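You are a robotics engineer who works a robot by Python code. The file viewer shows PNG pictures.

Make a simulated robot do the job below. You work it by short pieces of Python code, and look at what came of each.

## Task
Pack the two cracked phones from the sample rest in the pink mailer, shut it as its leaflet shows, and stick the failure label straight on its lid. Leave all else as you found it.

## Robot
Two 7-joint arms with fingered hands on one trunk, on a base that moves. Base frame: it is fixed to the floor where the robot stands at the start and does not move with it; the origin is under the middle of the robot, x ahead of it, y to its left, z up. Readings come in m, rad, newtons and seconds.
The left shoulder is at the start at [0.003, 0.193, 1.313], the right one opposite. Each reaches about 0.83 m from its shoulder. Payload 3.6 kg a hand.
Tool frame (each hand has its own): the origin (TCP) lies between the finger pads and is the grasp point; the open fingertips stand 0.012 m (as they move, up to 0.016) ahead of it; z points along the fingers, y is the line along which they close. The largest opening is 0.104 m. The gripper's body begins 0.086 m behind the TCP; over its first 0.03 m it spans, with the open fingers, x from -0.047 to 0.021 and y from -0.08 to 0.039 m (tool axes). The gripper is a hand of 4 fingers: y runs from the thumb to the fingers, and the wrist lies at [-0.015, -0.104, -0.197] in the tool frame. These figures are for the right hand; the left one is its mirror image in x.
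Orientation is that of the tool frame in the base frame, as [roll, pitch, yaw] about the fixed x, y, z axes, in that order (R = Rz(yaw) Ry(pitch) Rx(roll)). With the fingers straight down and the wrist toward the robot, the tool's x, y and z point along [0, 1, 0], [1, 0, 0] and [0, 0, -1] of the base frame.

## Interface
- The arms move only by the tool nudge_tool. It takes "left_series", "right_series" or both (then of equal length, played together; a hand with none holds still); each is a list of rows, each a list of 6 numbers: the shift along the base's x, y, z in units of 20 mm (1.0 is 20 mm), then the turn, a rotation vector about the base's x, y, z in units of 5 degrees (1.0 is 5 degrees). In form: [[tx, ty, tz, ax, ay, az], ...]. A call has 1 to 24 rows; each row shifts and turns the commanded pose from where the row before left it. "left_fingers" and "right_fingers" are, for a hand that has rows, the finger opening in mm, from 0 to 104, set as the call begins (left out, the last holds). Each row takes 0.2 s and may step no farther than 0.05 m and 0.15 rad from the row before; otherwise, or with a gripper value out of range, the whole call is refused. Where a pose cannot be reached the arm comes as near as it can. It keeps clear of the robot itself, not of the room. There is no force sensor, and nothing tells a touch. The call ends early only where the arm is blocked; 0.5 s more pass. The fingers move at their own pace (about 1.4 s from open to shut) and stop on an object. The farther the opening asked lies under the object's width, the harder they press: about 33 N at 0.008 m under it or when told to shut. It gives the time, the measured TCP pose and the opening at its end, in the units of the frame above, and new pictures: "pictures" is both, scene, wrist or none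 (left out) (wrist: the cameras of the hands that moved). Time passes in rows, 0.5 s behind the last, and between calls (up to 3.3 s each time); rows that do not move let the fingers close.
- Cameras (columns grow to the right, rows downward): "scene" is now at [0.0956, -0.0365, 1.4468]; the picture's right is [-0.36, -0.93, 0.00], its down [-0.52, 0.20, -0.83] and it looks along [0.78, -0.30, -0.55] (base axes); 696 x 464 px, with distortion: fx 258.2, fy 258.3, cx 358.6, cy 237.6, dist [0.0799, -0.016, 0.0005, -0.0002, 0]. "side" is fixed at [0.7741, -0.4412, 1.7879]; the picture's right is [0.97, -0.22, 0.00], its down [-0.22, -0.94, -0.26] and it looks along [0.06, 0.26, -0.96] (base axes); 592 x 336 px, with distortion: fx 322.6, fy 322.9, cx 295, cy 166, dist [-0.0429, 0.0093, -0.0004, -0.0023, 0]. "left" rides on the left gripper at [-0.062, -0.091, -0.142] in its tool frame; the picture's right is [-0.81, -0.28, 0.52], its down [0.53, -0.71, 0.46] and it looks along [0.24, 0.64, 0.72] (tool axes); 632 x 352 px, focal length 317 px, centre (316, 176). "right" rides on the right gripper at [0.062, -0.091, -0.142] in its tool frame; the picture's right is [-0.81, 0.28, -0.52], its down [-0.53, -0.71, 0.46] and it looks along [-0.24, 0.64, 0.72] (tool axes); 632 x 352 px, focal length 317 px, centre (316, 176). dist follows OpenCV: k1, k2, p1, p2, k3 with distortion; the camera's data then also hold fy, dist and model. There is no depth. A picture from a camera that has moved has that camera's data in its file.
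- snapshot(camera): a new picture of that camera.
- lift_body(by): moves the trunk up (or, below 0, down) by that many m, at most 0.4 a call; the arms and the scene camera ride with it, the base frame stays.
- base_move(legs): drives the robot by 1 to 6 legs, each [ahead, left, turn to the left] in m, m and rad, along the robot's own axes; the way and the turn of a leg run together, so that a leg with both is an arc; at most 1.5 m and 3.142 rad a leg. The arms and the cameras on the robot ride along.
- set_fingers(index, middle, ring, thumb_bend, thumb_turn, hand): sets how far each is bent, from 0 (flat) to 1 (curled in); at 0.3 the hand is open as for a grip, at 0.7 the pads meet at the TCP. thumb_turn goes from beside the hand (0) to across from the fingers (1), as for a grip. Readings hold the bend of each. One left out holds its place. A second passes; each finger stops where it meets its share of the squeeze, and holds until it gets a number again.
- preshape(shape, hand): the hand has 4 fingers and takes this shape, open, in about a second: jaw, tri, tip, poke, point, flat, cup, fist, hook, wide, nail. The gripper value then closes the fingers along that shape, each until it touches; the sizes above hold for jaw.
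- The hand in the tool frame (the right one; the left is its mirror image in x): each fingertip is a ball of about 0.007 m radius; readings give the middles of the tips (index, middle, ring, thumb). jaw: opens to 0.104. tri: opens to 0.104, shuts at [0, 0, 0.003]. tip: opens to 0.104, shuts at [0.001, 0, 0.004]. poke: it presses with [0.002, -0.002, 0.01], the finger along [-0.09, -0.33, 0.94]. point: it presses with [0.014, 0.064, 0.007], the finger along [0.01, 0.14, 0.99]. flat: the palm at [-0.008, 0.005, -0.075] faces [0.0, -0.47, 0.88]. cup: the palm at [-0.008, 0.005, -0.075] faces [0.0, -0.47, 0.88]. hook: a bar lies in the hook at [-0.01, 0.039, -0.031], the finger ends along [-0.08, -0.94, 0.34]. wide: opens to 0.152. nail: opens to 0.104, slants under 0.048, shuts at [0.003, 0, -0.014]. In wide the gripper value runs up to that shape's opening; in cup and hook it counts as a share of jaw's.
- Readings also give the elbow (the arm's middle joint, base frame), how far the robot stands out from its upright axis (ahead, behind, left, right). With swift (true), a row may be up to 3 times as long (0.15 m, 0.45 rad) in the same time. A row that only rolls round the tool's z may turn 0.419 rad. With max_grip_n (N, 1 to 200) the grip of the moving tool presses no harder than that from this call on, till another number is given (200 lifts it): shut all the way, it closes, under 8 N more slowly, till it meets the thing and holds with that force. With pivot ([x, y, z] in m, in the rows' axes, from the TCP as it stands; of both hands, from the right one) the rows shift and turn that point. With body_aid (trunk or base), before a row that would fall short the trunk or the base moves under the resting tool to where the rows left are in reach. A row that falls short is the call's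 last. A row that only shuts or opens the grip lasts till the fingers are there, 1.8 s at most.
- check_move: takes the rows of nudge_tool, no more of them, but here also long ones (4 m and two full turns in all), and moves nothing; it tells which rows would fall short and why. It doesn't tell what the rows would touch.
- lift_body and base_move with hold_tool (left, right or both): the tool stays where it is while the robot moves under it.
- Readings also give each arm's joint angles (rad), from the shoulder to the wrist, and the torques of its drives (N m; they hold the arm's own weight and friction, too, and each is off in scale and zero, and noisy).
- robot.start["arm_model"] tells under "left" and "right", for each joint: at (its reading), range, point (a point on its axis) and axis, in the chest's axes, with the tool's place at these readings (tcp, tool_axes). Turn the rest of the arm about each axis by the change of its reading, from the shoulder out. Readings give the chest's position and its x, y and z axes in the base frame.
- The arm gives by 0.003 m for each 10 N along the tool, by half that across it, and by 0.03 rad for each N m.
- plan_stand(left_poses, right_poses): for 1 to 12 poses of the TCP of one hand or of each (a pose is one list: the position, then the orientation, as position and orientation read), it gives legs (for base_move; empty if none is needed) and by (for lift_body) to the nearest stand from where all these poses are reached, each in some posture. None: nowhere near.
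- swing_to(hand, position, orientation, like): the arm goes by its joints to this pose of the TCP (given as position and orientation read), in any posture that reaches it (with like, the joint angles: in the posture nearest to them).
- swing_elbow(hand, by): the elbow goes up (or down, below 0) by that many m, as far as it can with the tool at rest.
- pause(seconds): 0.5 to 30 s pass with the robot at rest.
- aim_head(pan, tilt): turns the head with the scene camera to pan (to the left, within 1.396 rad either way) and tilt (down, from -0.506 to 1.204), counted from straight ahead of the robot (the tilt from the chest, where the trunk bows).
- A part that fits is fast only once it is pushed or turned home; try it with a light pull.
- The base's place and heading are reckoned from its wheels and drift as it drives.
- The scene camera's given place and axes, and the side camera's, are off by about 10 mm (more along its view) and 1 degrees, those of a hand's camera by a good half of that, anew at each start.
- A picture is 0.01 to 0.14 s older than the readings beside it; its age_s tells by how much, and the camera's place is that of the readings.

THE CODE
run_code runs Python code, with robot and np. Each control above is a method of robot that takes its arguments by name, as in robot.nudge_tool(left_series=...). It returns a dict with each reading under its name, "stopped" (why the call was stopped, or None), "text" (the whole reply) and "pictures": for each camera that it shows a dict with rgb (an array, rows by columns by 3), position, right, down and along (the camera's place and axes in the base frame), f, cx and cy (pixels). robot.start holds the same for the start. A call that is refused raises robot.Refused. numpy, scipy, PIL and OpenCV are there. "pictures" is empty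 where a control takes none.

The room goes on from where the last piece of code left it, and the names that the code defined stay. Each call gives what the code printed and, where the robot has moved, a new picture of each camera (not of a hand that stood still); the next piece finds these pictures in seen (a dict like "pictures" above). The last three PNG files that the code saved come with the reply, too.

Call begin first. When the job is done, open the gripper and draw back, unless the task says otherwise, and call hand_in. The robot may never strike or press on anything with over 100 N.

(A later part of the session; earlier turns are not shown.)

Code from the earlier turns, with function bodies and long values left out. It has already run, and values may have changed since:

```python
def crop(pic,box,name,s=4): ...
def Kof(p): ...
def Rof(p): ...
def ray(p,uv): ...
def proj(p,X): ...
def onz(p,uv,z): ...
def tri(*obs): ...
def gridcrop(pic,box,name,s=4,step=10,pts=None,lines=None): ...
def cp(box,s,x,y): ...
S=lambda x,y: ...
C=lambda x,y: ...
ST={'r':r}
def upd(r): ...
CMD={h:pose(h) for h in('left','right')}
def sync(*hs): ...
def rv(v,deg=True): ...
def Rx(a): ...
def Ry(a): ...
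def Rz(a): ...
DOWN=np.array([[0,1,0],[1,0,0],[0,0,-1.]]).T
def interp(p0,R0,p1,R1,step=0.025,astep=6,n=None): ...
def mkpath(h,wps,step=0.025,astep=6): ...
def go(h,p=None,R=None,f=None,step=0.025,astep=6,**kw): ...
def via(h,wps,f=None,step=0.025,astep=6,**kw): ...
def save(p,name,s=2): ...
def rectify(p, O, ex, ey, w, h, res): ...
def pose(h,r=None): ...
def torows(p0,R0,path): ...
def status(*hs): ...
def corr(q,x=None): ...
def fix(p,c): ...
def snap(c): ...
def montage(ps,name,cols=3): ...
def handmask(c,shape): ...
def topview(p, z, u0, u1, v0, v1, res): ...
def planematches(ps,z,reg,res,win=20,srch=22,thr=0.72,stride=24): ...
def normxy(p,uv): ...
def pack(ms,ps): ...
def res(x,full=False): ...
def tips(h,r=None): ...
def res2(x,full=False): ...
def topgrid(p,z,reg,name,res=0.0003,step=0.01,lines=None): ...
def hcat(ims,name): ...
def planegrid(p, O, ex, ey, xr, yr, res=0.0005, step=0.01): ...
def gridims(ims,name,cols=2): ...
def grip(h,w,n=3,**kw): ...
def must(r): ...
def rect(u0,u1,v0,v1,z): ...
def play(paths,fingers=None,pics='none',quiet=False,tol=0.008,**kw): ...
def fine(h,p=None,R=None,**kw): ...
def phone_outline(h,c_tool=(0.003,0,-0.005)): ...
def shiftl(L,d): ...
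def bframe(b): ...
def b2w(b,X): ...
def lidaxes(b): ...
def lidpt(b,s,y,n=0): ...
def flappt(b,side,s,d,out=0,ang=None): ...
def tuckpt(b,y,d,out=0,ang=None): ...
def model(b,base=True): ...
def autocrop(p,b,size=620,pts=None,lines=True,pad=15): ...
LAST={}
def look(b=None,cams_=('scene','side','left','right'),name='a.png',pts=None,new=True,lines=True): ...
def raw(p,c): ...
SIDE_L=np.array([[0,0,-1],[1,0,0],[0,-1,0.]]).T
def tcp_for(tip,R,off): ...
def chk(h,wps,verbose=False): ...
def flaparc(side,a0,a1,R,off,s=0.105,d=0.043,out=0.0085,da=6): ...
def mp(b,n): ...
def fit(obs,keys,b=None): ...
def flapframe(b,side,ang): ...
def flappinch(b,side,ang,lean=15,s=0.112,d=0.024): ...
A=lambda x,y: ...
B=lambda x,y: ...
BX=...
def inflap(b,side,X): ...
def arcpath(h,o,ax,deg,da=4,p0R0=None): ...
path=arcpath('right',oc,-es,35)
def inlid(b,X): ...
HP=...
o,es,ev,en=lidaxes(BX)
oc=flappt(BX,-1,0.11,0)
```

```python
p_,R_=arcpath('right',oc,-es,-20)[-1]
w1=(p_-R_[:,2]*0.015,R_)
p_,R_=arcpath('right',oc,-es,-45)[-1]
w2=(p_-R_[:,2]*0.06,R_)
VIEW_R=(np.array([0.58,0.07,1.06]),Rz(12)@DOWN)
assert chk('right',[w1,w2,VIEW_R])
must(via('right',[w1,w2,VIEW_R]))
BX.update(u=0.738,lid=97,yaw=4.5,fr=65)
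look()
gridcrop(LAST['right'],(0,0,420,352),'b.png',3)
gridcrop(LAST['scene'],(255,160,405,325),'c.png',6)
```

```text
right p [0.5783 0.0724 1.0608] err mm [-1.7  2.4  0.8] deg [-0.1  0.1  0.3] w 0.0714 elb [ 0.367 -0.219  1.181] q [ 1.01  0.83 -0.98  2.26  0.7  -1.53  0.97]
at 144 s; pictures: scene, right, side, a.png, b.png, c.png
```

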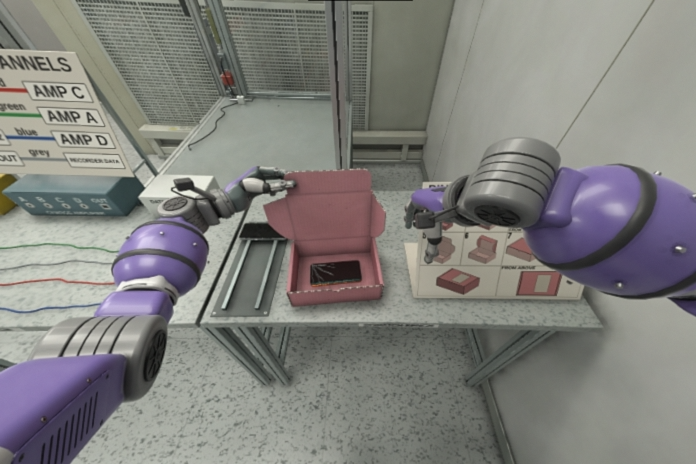

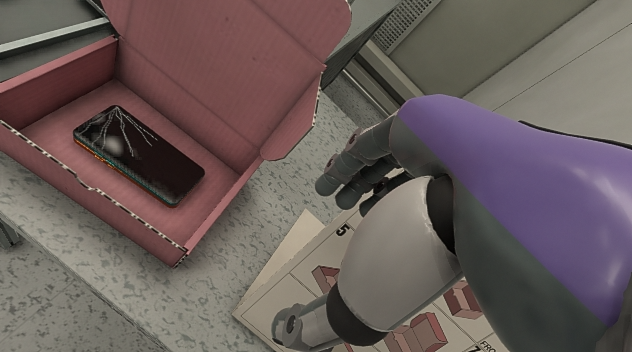

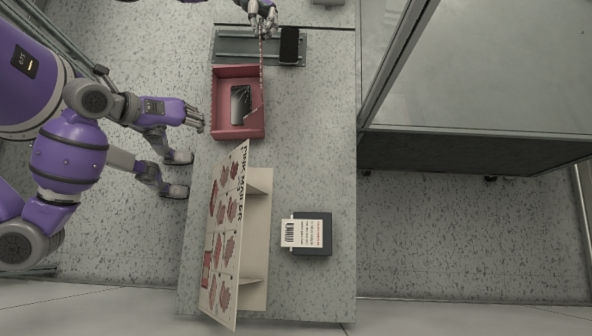

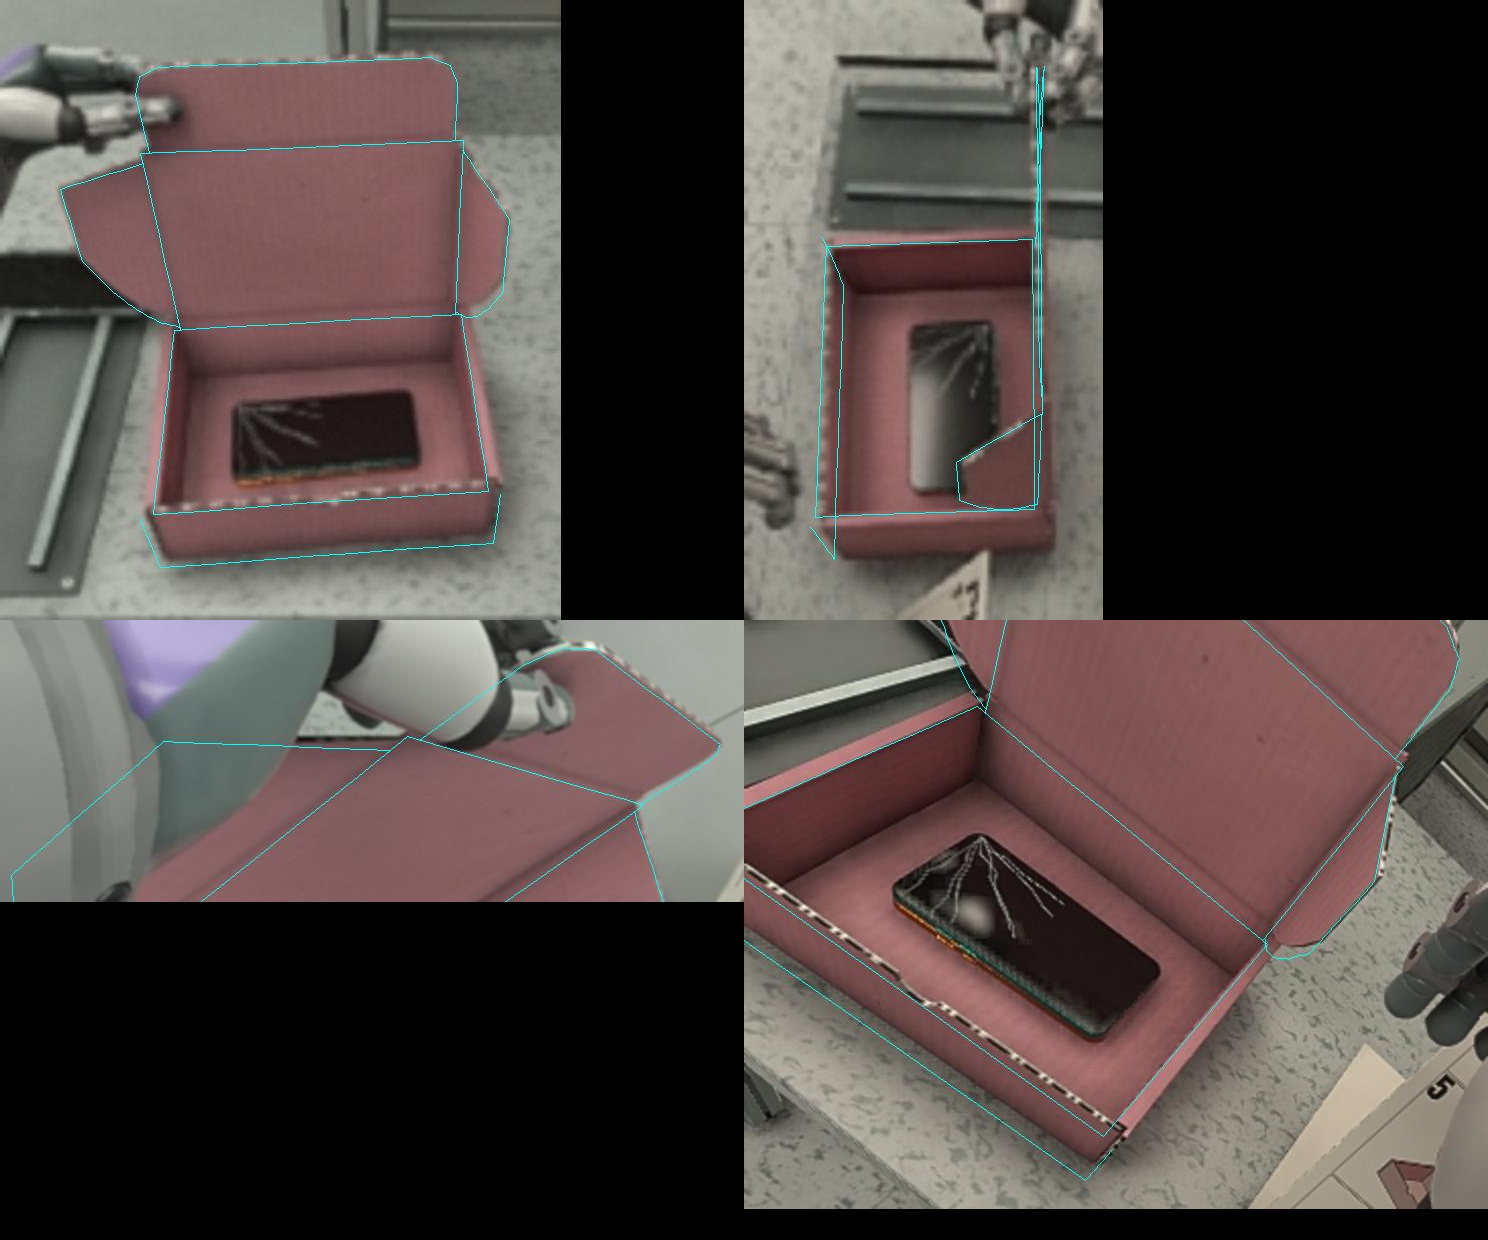

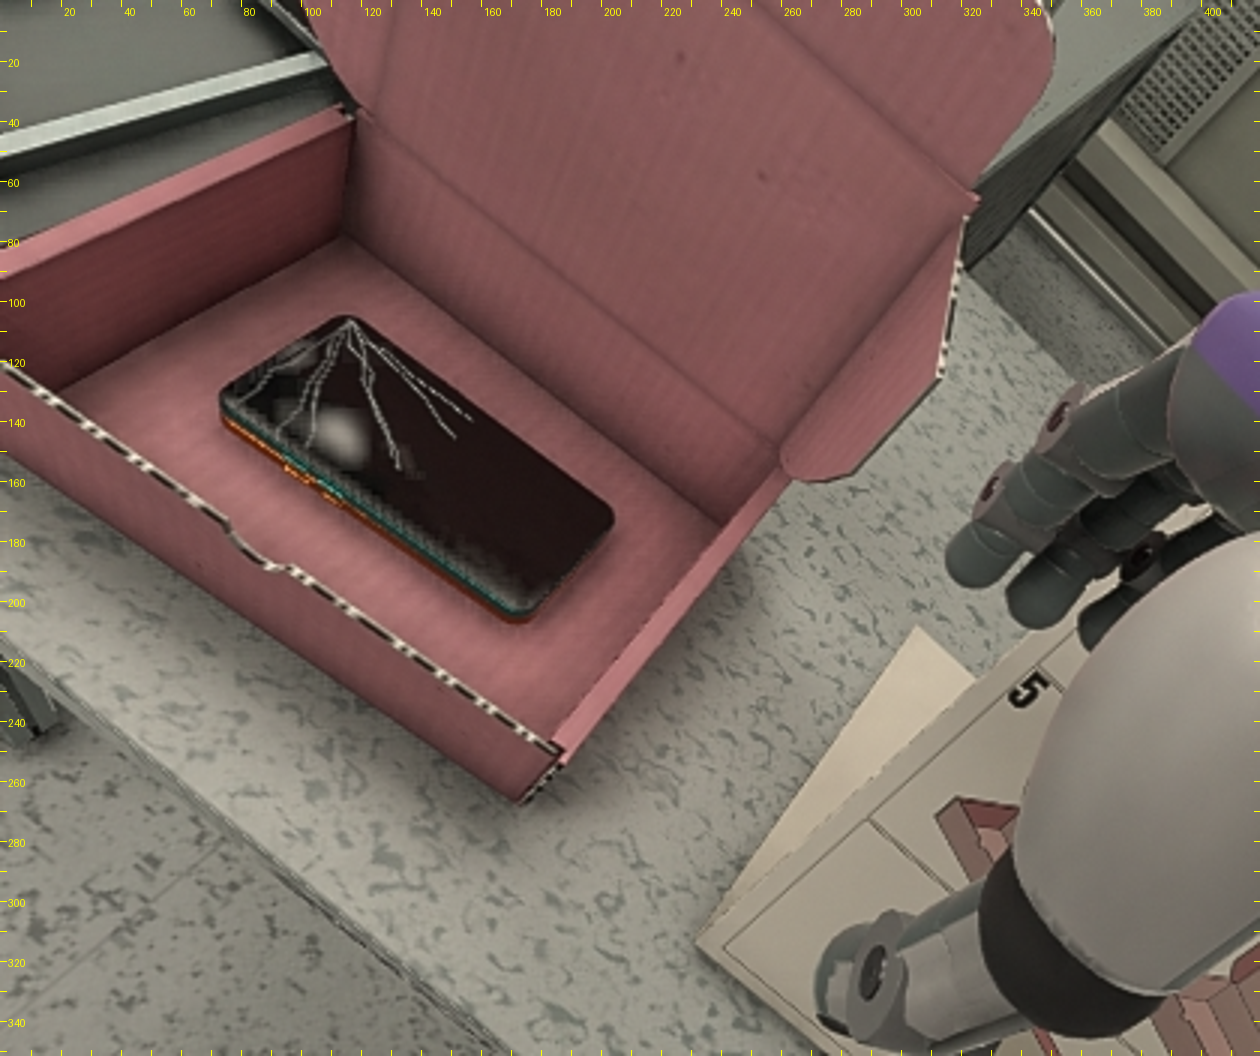

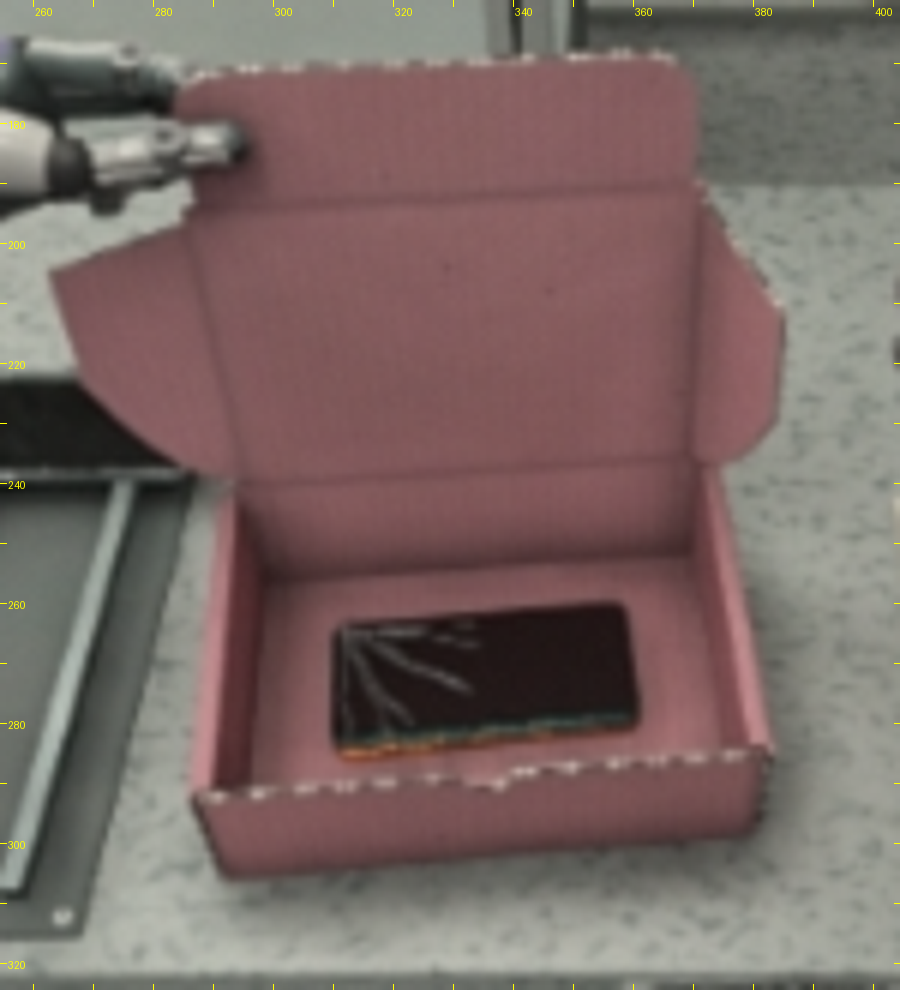

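```python
A=lambda x,y:cp((0,0),3,x,y); B=lambda x,y:cp((255,160),6,x,y); R_,S_=LAST['right'],LAST['scene']
BX=fit([(R_,'HR',A(780,452)),(R_,'LR',A(977,200)),(R_,'fr1',A(940,377)),(R_,'fr2',A(852,474)),(R_,'iBL',A(345,237)),(R_,'FRt',A(562,755)),(R_,'FRb',A(522,803)),(S_,'FLt',B(195,799)),(S_,'FRt',B(770,755)),(S_,'FLb',B(225,880)),(S_,'HL',B(240,488)),(S_,'fl1',B(50,273)),(S_,'LL',B(183,213)),(S_,'tL',B(220,71)),(S_,'tR',B(660,55)),(S_,'fr1',B(785,313))],['u','v','yaw','lid','fl','fr','tk'])
def tuckpinch(b,y,d=0.04,ang=None,lean=0,hang=None):
    ang=b['tk'] if ang is None else ang; hang=ang if hang is None else hang
    o,es,ev,en=lidaxes(b); f=np.radians(hang); ed=es*np.cos(f)+en*np.sin(f); eo=es*np.sin(f)-en*np.cos(f); l=np.radians(lean)
    z=-ed*np.cos(l)+ev*np.sin(l); return tuckpt(b,y,d,0,ang),np.array([np.cross(eo,z),eo,z]).T
upd(robot.preshape(shape='tri',hand='right'))
pt,Rt=tuckpinch(BX,-0.068,0.042,lean=35); print(pt)
w=[([0.66,0.11,1.12],Rt),(pt-Rt[:,2]*0.06,Rt)]
assert chk('right',w+[(pt,Rt)])
must(via('right',w,f=45))
must(go('right',pt,Rt,step=0.012))
look(pts=list(tips('right')))
```

```text
{'u': 0.746, 'v': 0.2537, 'yaw': 5.5217, 'lid': 96.2916, 'fl': -1.1411, 'fr': 63.8035, 'tk': 6.5076}
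[[-1.2, 1.7], [0.9, 1.0], [1.1, -0.5], [-2.1, 2.8], [-0.2, -2.9], [1.2, -0.2], [0.1, 0.5], [-0.1, -0.5], [-0.7, -1.3], [-0.1, -0.2], [0.9, 0.7], [-1.0, -0.3], [-0.5, -0.8], [-2.2, 0.3], [-1.1, -0.3], [-0.1, -0.8]]
[0.7693 0.1876 1.0631]
right p [0.7722 0.1534 1.1135] err mm [-0.3  0.   1.3] deg [0.2 0.4 0.4] w 0.044 elb [ 0.44  -0.12   1.182] q [ 1.16  0.44 -0.78  1.34  1.08 -1.07  0.7 ]
right p [0.7673 0.1885 1.0648] err mm [-2.1  0.9  1.7] deg [0.1 0.3 0.3] w 0.044 elb [ 0.436 -0.102  1.161] q [ 1.1   0.38 -0.85  1.31  1.   -0.97  0.75]
at 150 s; pictures: scene, right, side, a.png
```

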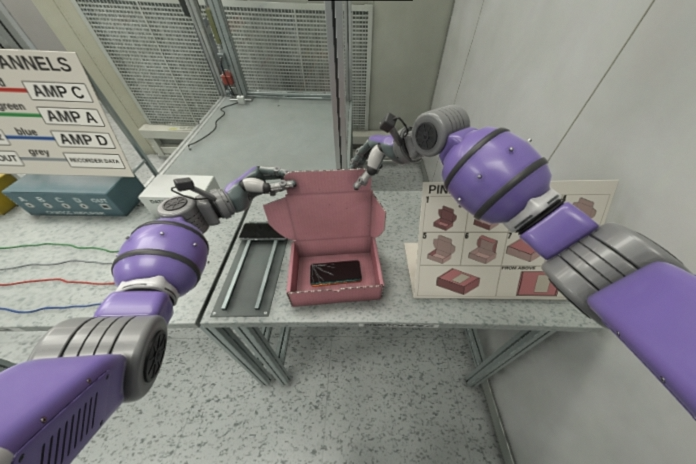

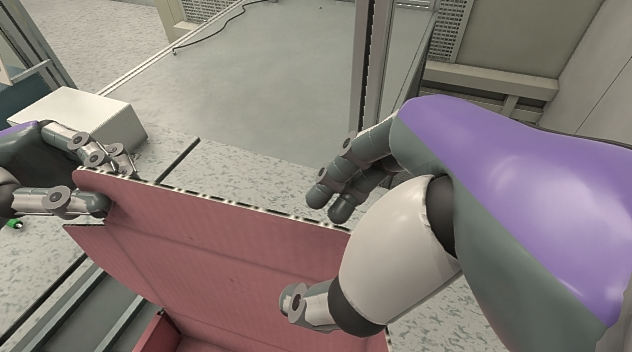

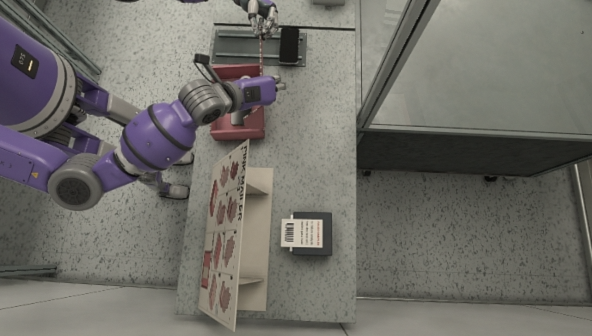

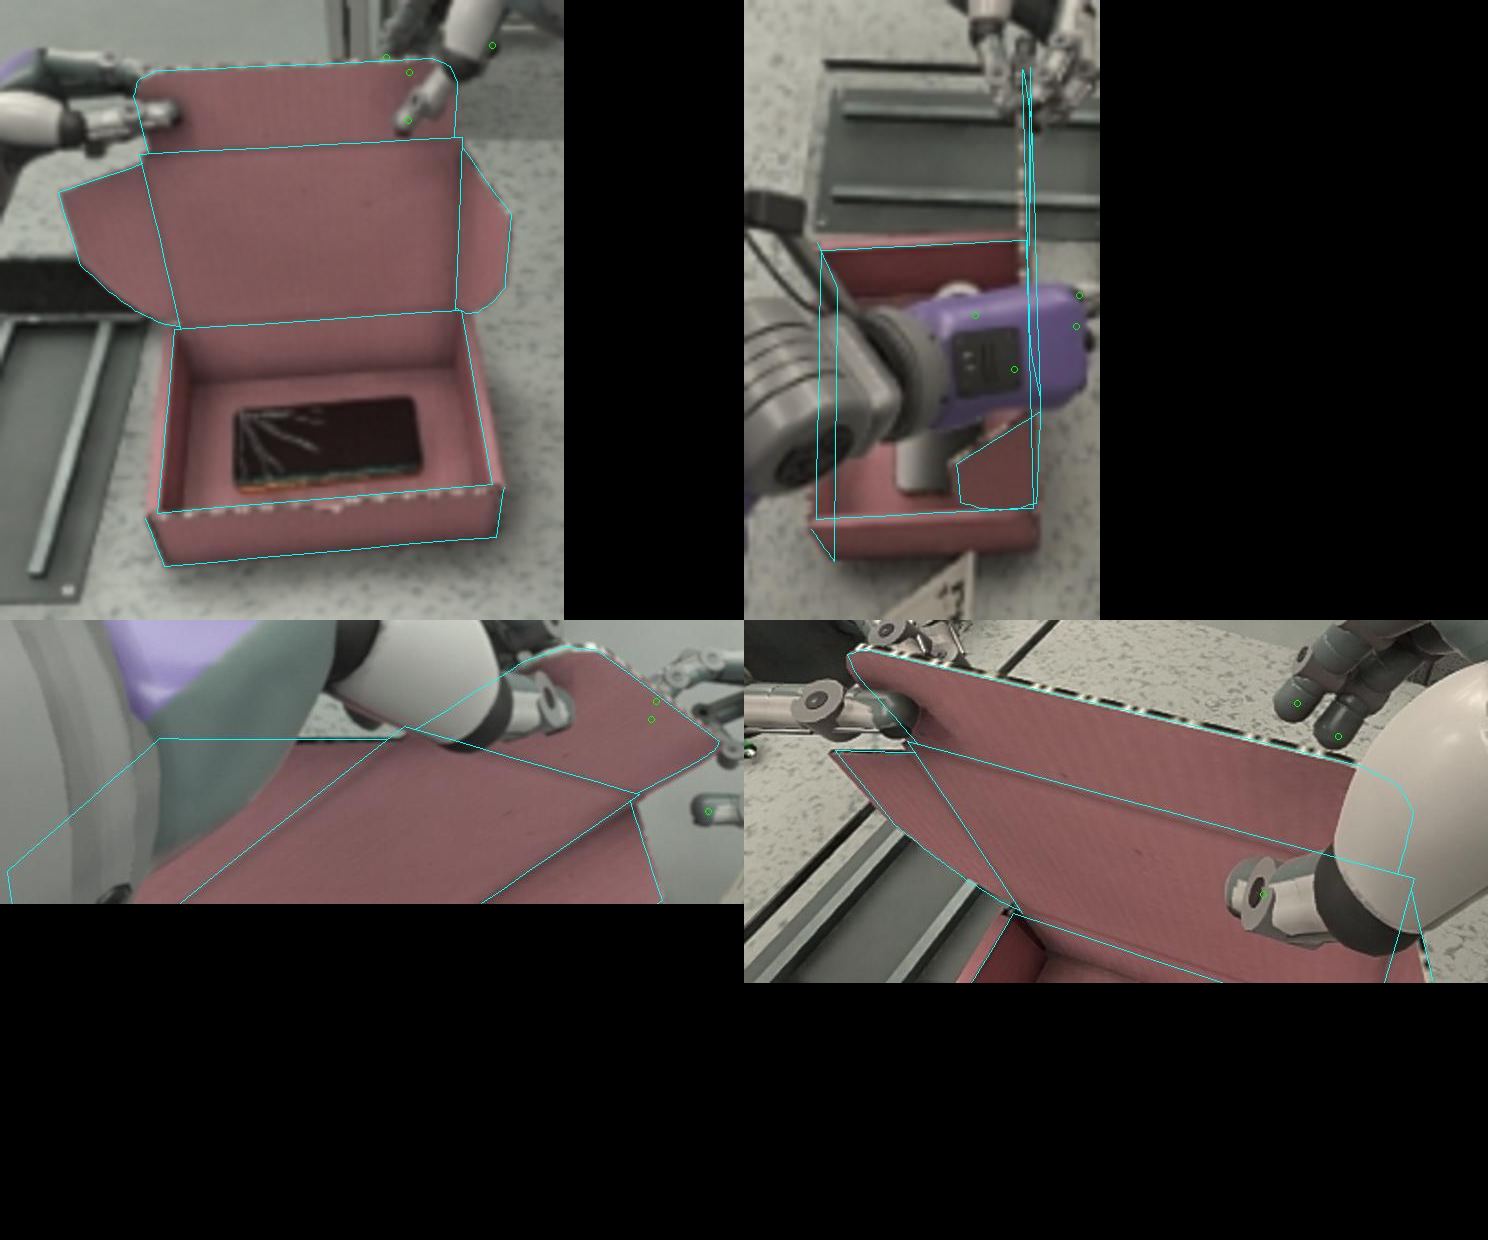

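```python
r=grip('right',0,5,max_grip_n=10)
r=grip('left',45,3)
must(go('left',[0.745,0.405,1.07],SIDE_L,step=0.015))
upd(robot.preshape(shape='jaw',hand='left'))
pl,Rl=flappinch(BX,1,-1,lean=20)
o,es,ev,en=lidaxes(BX)
Rl=rv(es*-8)@Rl; pl=pl-Rl[:,1]*0.004
oc=flappt(BX,1,0.11,0)
w=[(pl-Rl[:,2]*0.07,Rl)]
print(chk('left',w+[(pl,Rl)]+arcpath('left',oc,es,92,10,(pl,Rl))))
for a in(60,80,95):
    p_,R_=arcpath('left',oc,es,a,10,(pl,Rl))[-1]
    print(a,{k:np.round(inlid(BX,p_+R_@(np.array(v)*[-1,1,1]))[0],3).tolist() for k,v in HP.items()})
print({k:np.round(inlid(BX,pt+Rt@np.array(v))[0],3).tolist() for k,v in HP.items()})
must(via('left',w,f=50))
must(go('left',pl,Rl,step=0.012))
look(pts=list(tips('left')))
```

```text
left p [0.7453 0.4051 1.0669] err mm [ 0.3  0.1 -3.1] deg [-0.2  0.3 -0.1] w 0.0414 elb [0.376 0.503 1.112] q [ 0.81  0.42 -0.01  0.74  1.93 -1.24 -0.1 ]
True
60 {'cam': [0.267, 0.038, 0.073], 'thumbbase': [0.194, 0.074, 0.068], 'thumbmid': [0.154, 0.093, 0.044], 'knuckle': [0.186, 0.139, 0.005], 'wrist': [0.292, 0.085, 0.152]}
80 {'cam': [0.267, 0.017, 0.045], 'thumbbase': [0.194, 0.052, 0.052], 'thumbmid': [0.154, 0.079, 0.037], 'knuckle': [0.186, 0.135, 0.016], 'wrist': [0.292, 0.034, 0.136]}
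95 {'cam': [0.267, 0.008, 0.021], 'thumbbase': [0.194, 0.041, 0.037], 'thumbmid': [0.154, 0.07, 0.029], 'knuckle': [0.186, 0.13, 0.024], 'wrist': [0.292, 0.002, 0.113]}
{'cam': [0.338, -0.099, 0.112], 'thumbbase': [0.267, -0.098, 0.073], 'thumbmid': [0.233, -0.081, 0.039], 'knuckle': [0.271, -0.088, -0.017], 'wrist': [0.337, -0.193, 0.125]}
left p [0.7504 0.409  1.0421] err mm [-0.4  0.3 -1.1] deg [0.  0.1 0.5] w 0.0504 elb [0.394 0.544 1.17 ] q [ 1.03  0.62 -0.58  1.26  1.05 -1.25  0.34]
left p [0.7419 0.3833 0.9778] err mm [-0.3 -0.8 -0.4] deg [ 0.1 -0.   0.5] w 0.0504 elb [0.381 0.537 1.145] q [ 0.92  0.58 -0.63  1.25  1.01 -1.11  0.35]
at 162 s; pictures: scene, right, left, side, a.png
```

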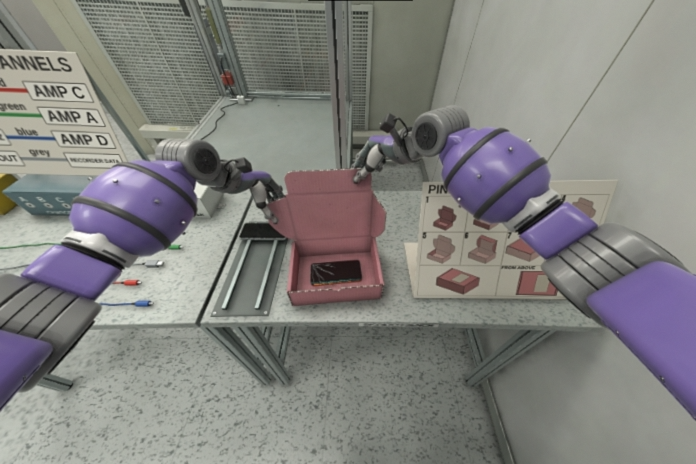

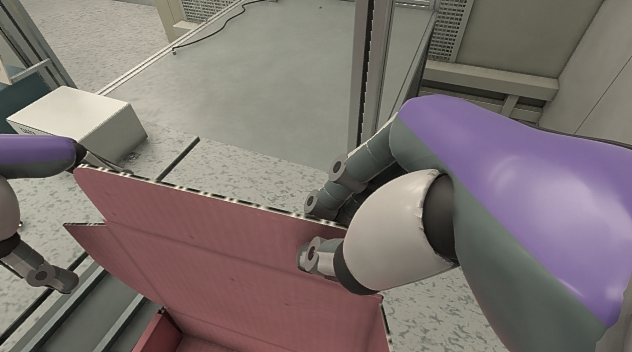

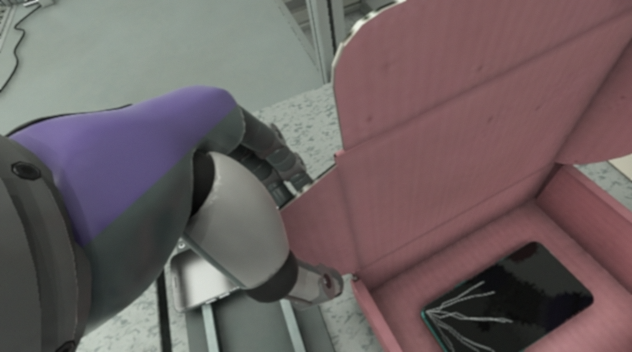

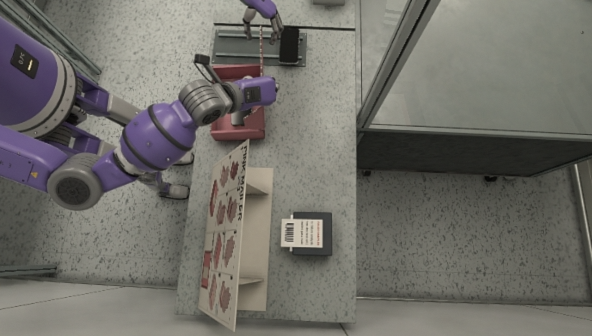

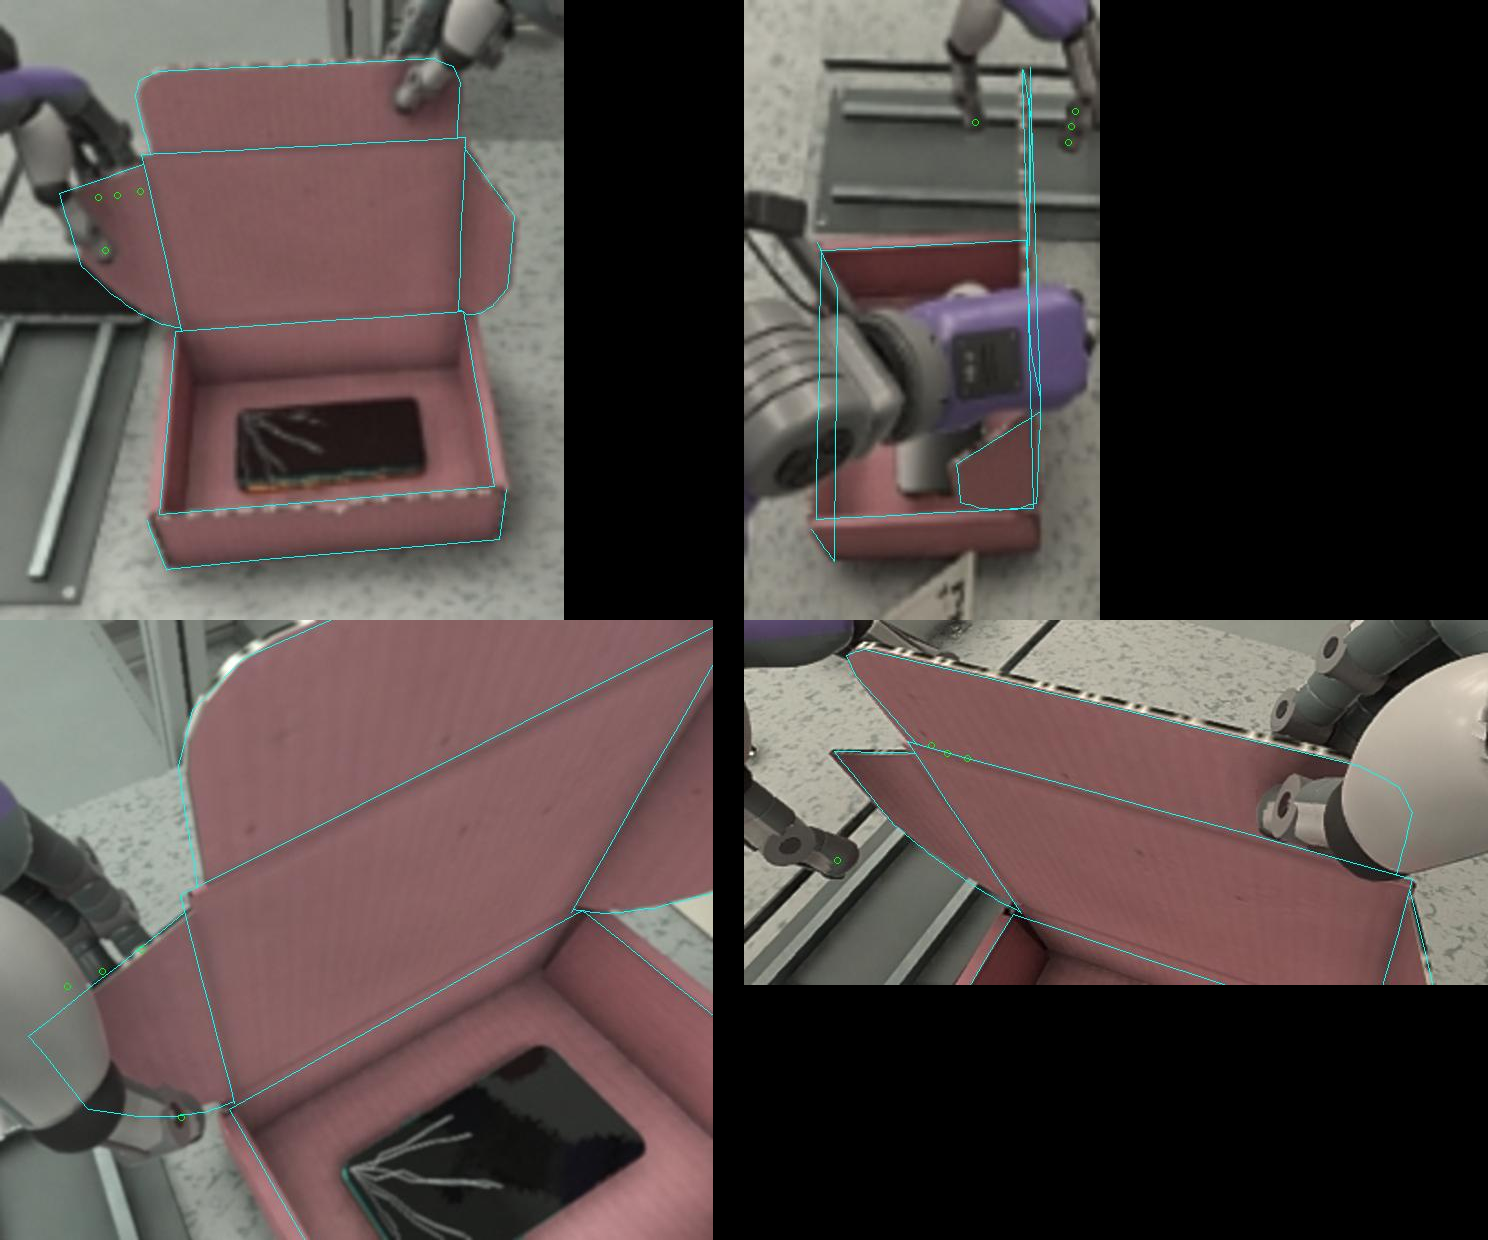

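```python
r=grip('left',0,6,max_grip_n=30); print(r['left_fingertips'])
must(play({'left':arcpath('left',oc,es,50)}))
BX['fl']=53
look(pts=list(tips('left')))
print(ST['r']['left_fingertips'])
```

```text
[[-0.0073, 0.0072, 0.0013], [0.0106, 0.0049, 0.0043], [0.0269, -0.0001, -0.0006], [-0.0018, -0.0066, 0.0022]]
left p [0.7251 0.3698 0.9788] err mm [-0.8 -1.2 -1.3] deg [-0.  -0.4 -0.1] w 0.0 elb [0.373 0.505 1.107] q [ 0.82  0.46 -0.68  1.59  0.25 -1.54  1.47]
[[-0.0034, 0.0069, 0.0018], [0.0118, 0.0035, 0.0036], [0.0265, 0.0011, 0.0], [-0.0004, -0.0059, 0.002]]
at 169 s; pictures: scene, left, side, a.png
```

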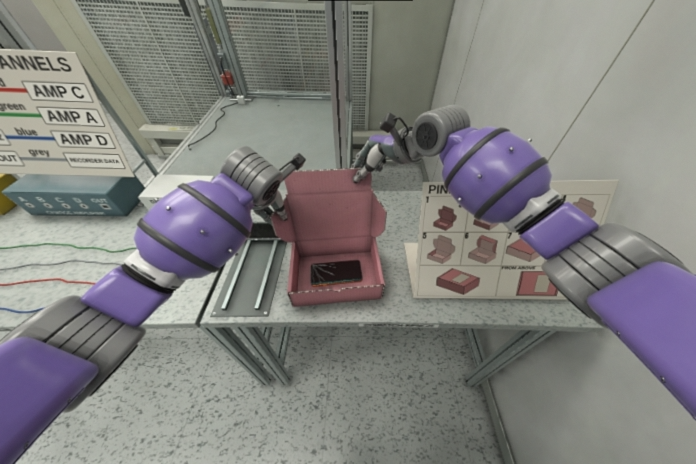

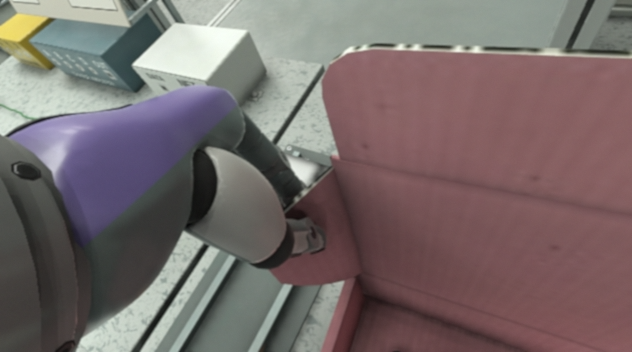

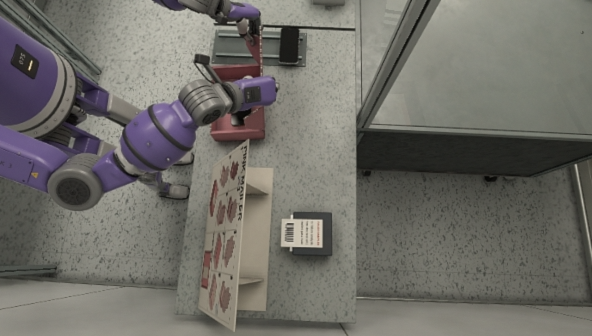

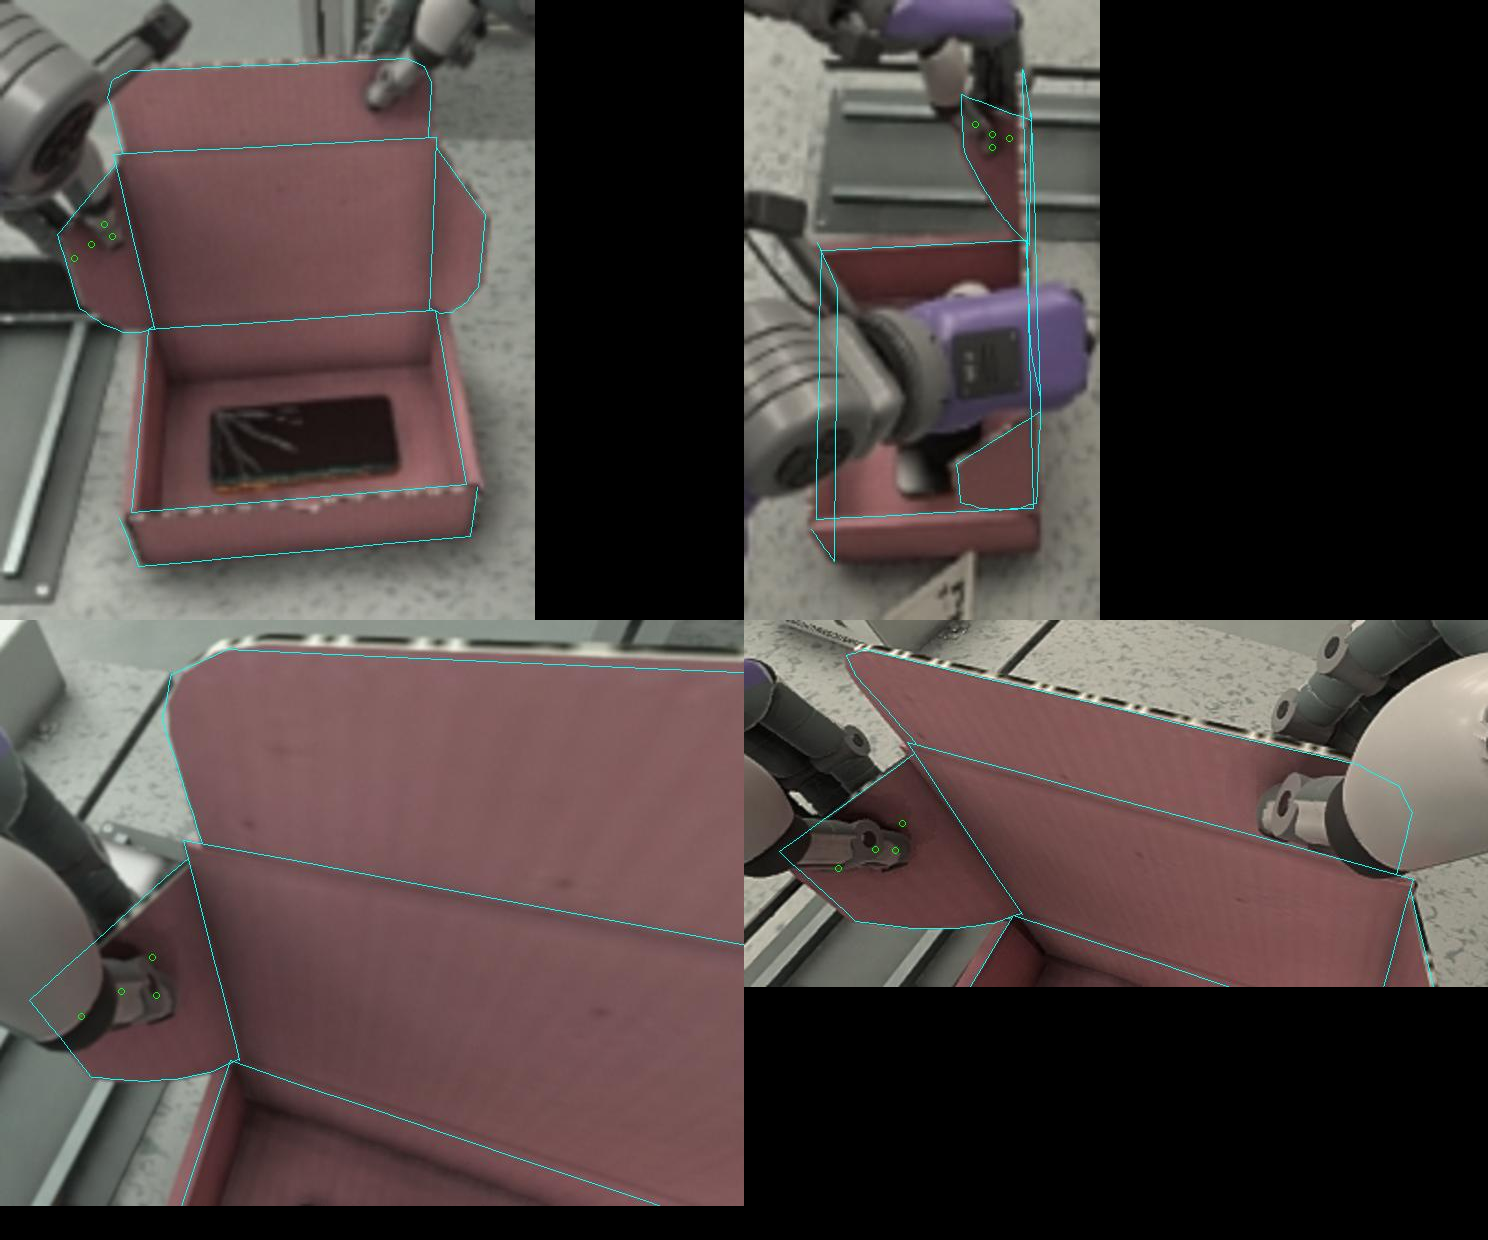

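```python
path=arcpath('left',oc,es,47)
assert chk('left',path)
must(play({'left':path}))
BX['fl']=100
look(pts=list(tips('left')),name='a.png')
r=grip('left',70,4)
p_,R_=arcpath('left',oc,es,-20)[-1]; w1=(p_-R_[:,2]*0.015,R_)
p_,R_=arcpath('left',oc,es,-45)[-1]; w2=(p_-R_[:,2]*0.06,R_)
VIEW_L=(np.array([0.60,0.44,1.05]),Rz(-12)@DOWN)
assert chk('left',[w1,w2,VIEW_L])
must(via('left',[w1,w2,VIEW_L]))
BX['fl']=65
look(name='b.png')
```

```text
left p [0.7229 0.35   0.9801] err mm [-2.  -1.1 -0.4] deg [-0.  -0.2  0. ] w 0.0 elb [0.422 0.389 1.126] q [ 0.97  0.09 -0.7   1.17 -0.12 -1.97  2.08]
left p [0.599  0.4401 1.0512] err mm [-1.   0.1  1.2] deg [-0.2 -0.1  0.5] w 0.0695 elb [0.27  0.644 1.181] q [ 0.64  1.06 -0.52  2.1   0.89 -1.27  0.53]
at 179 s; pictures: scene, left, side, a.png, b.png
```

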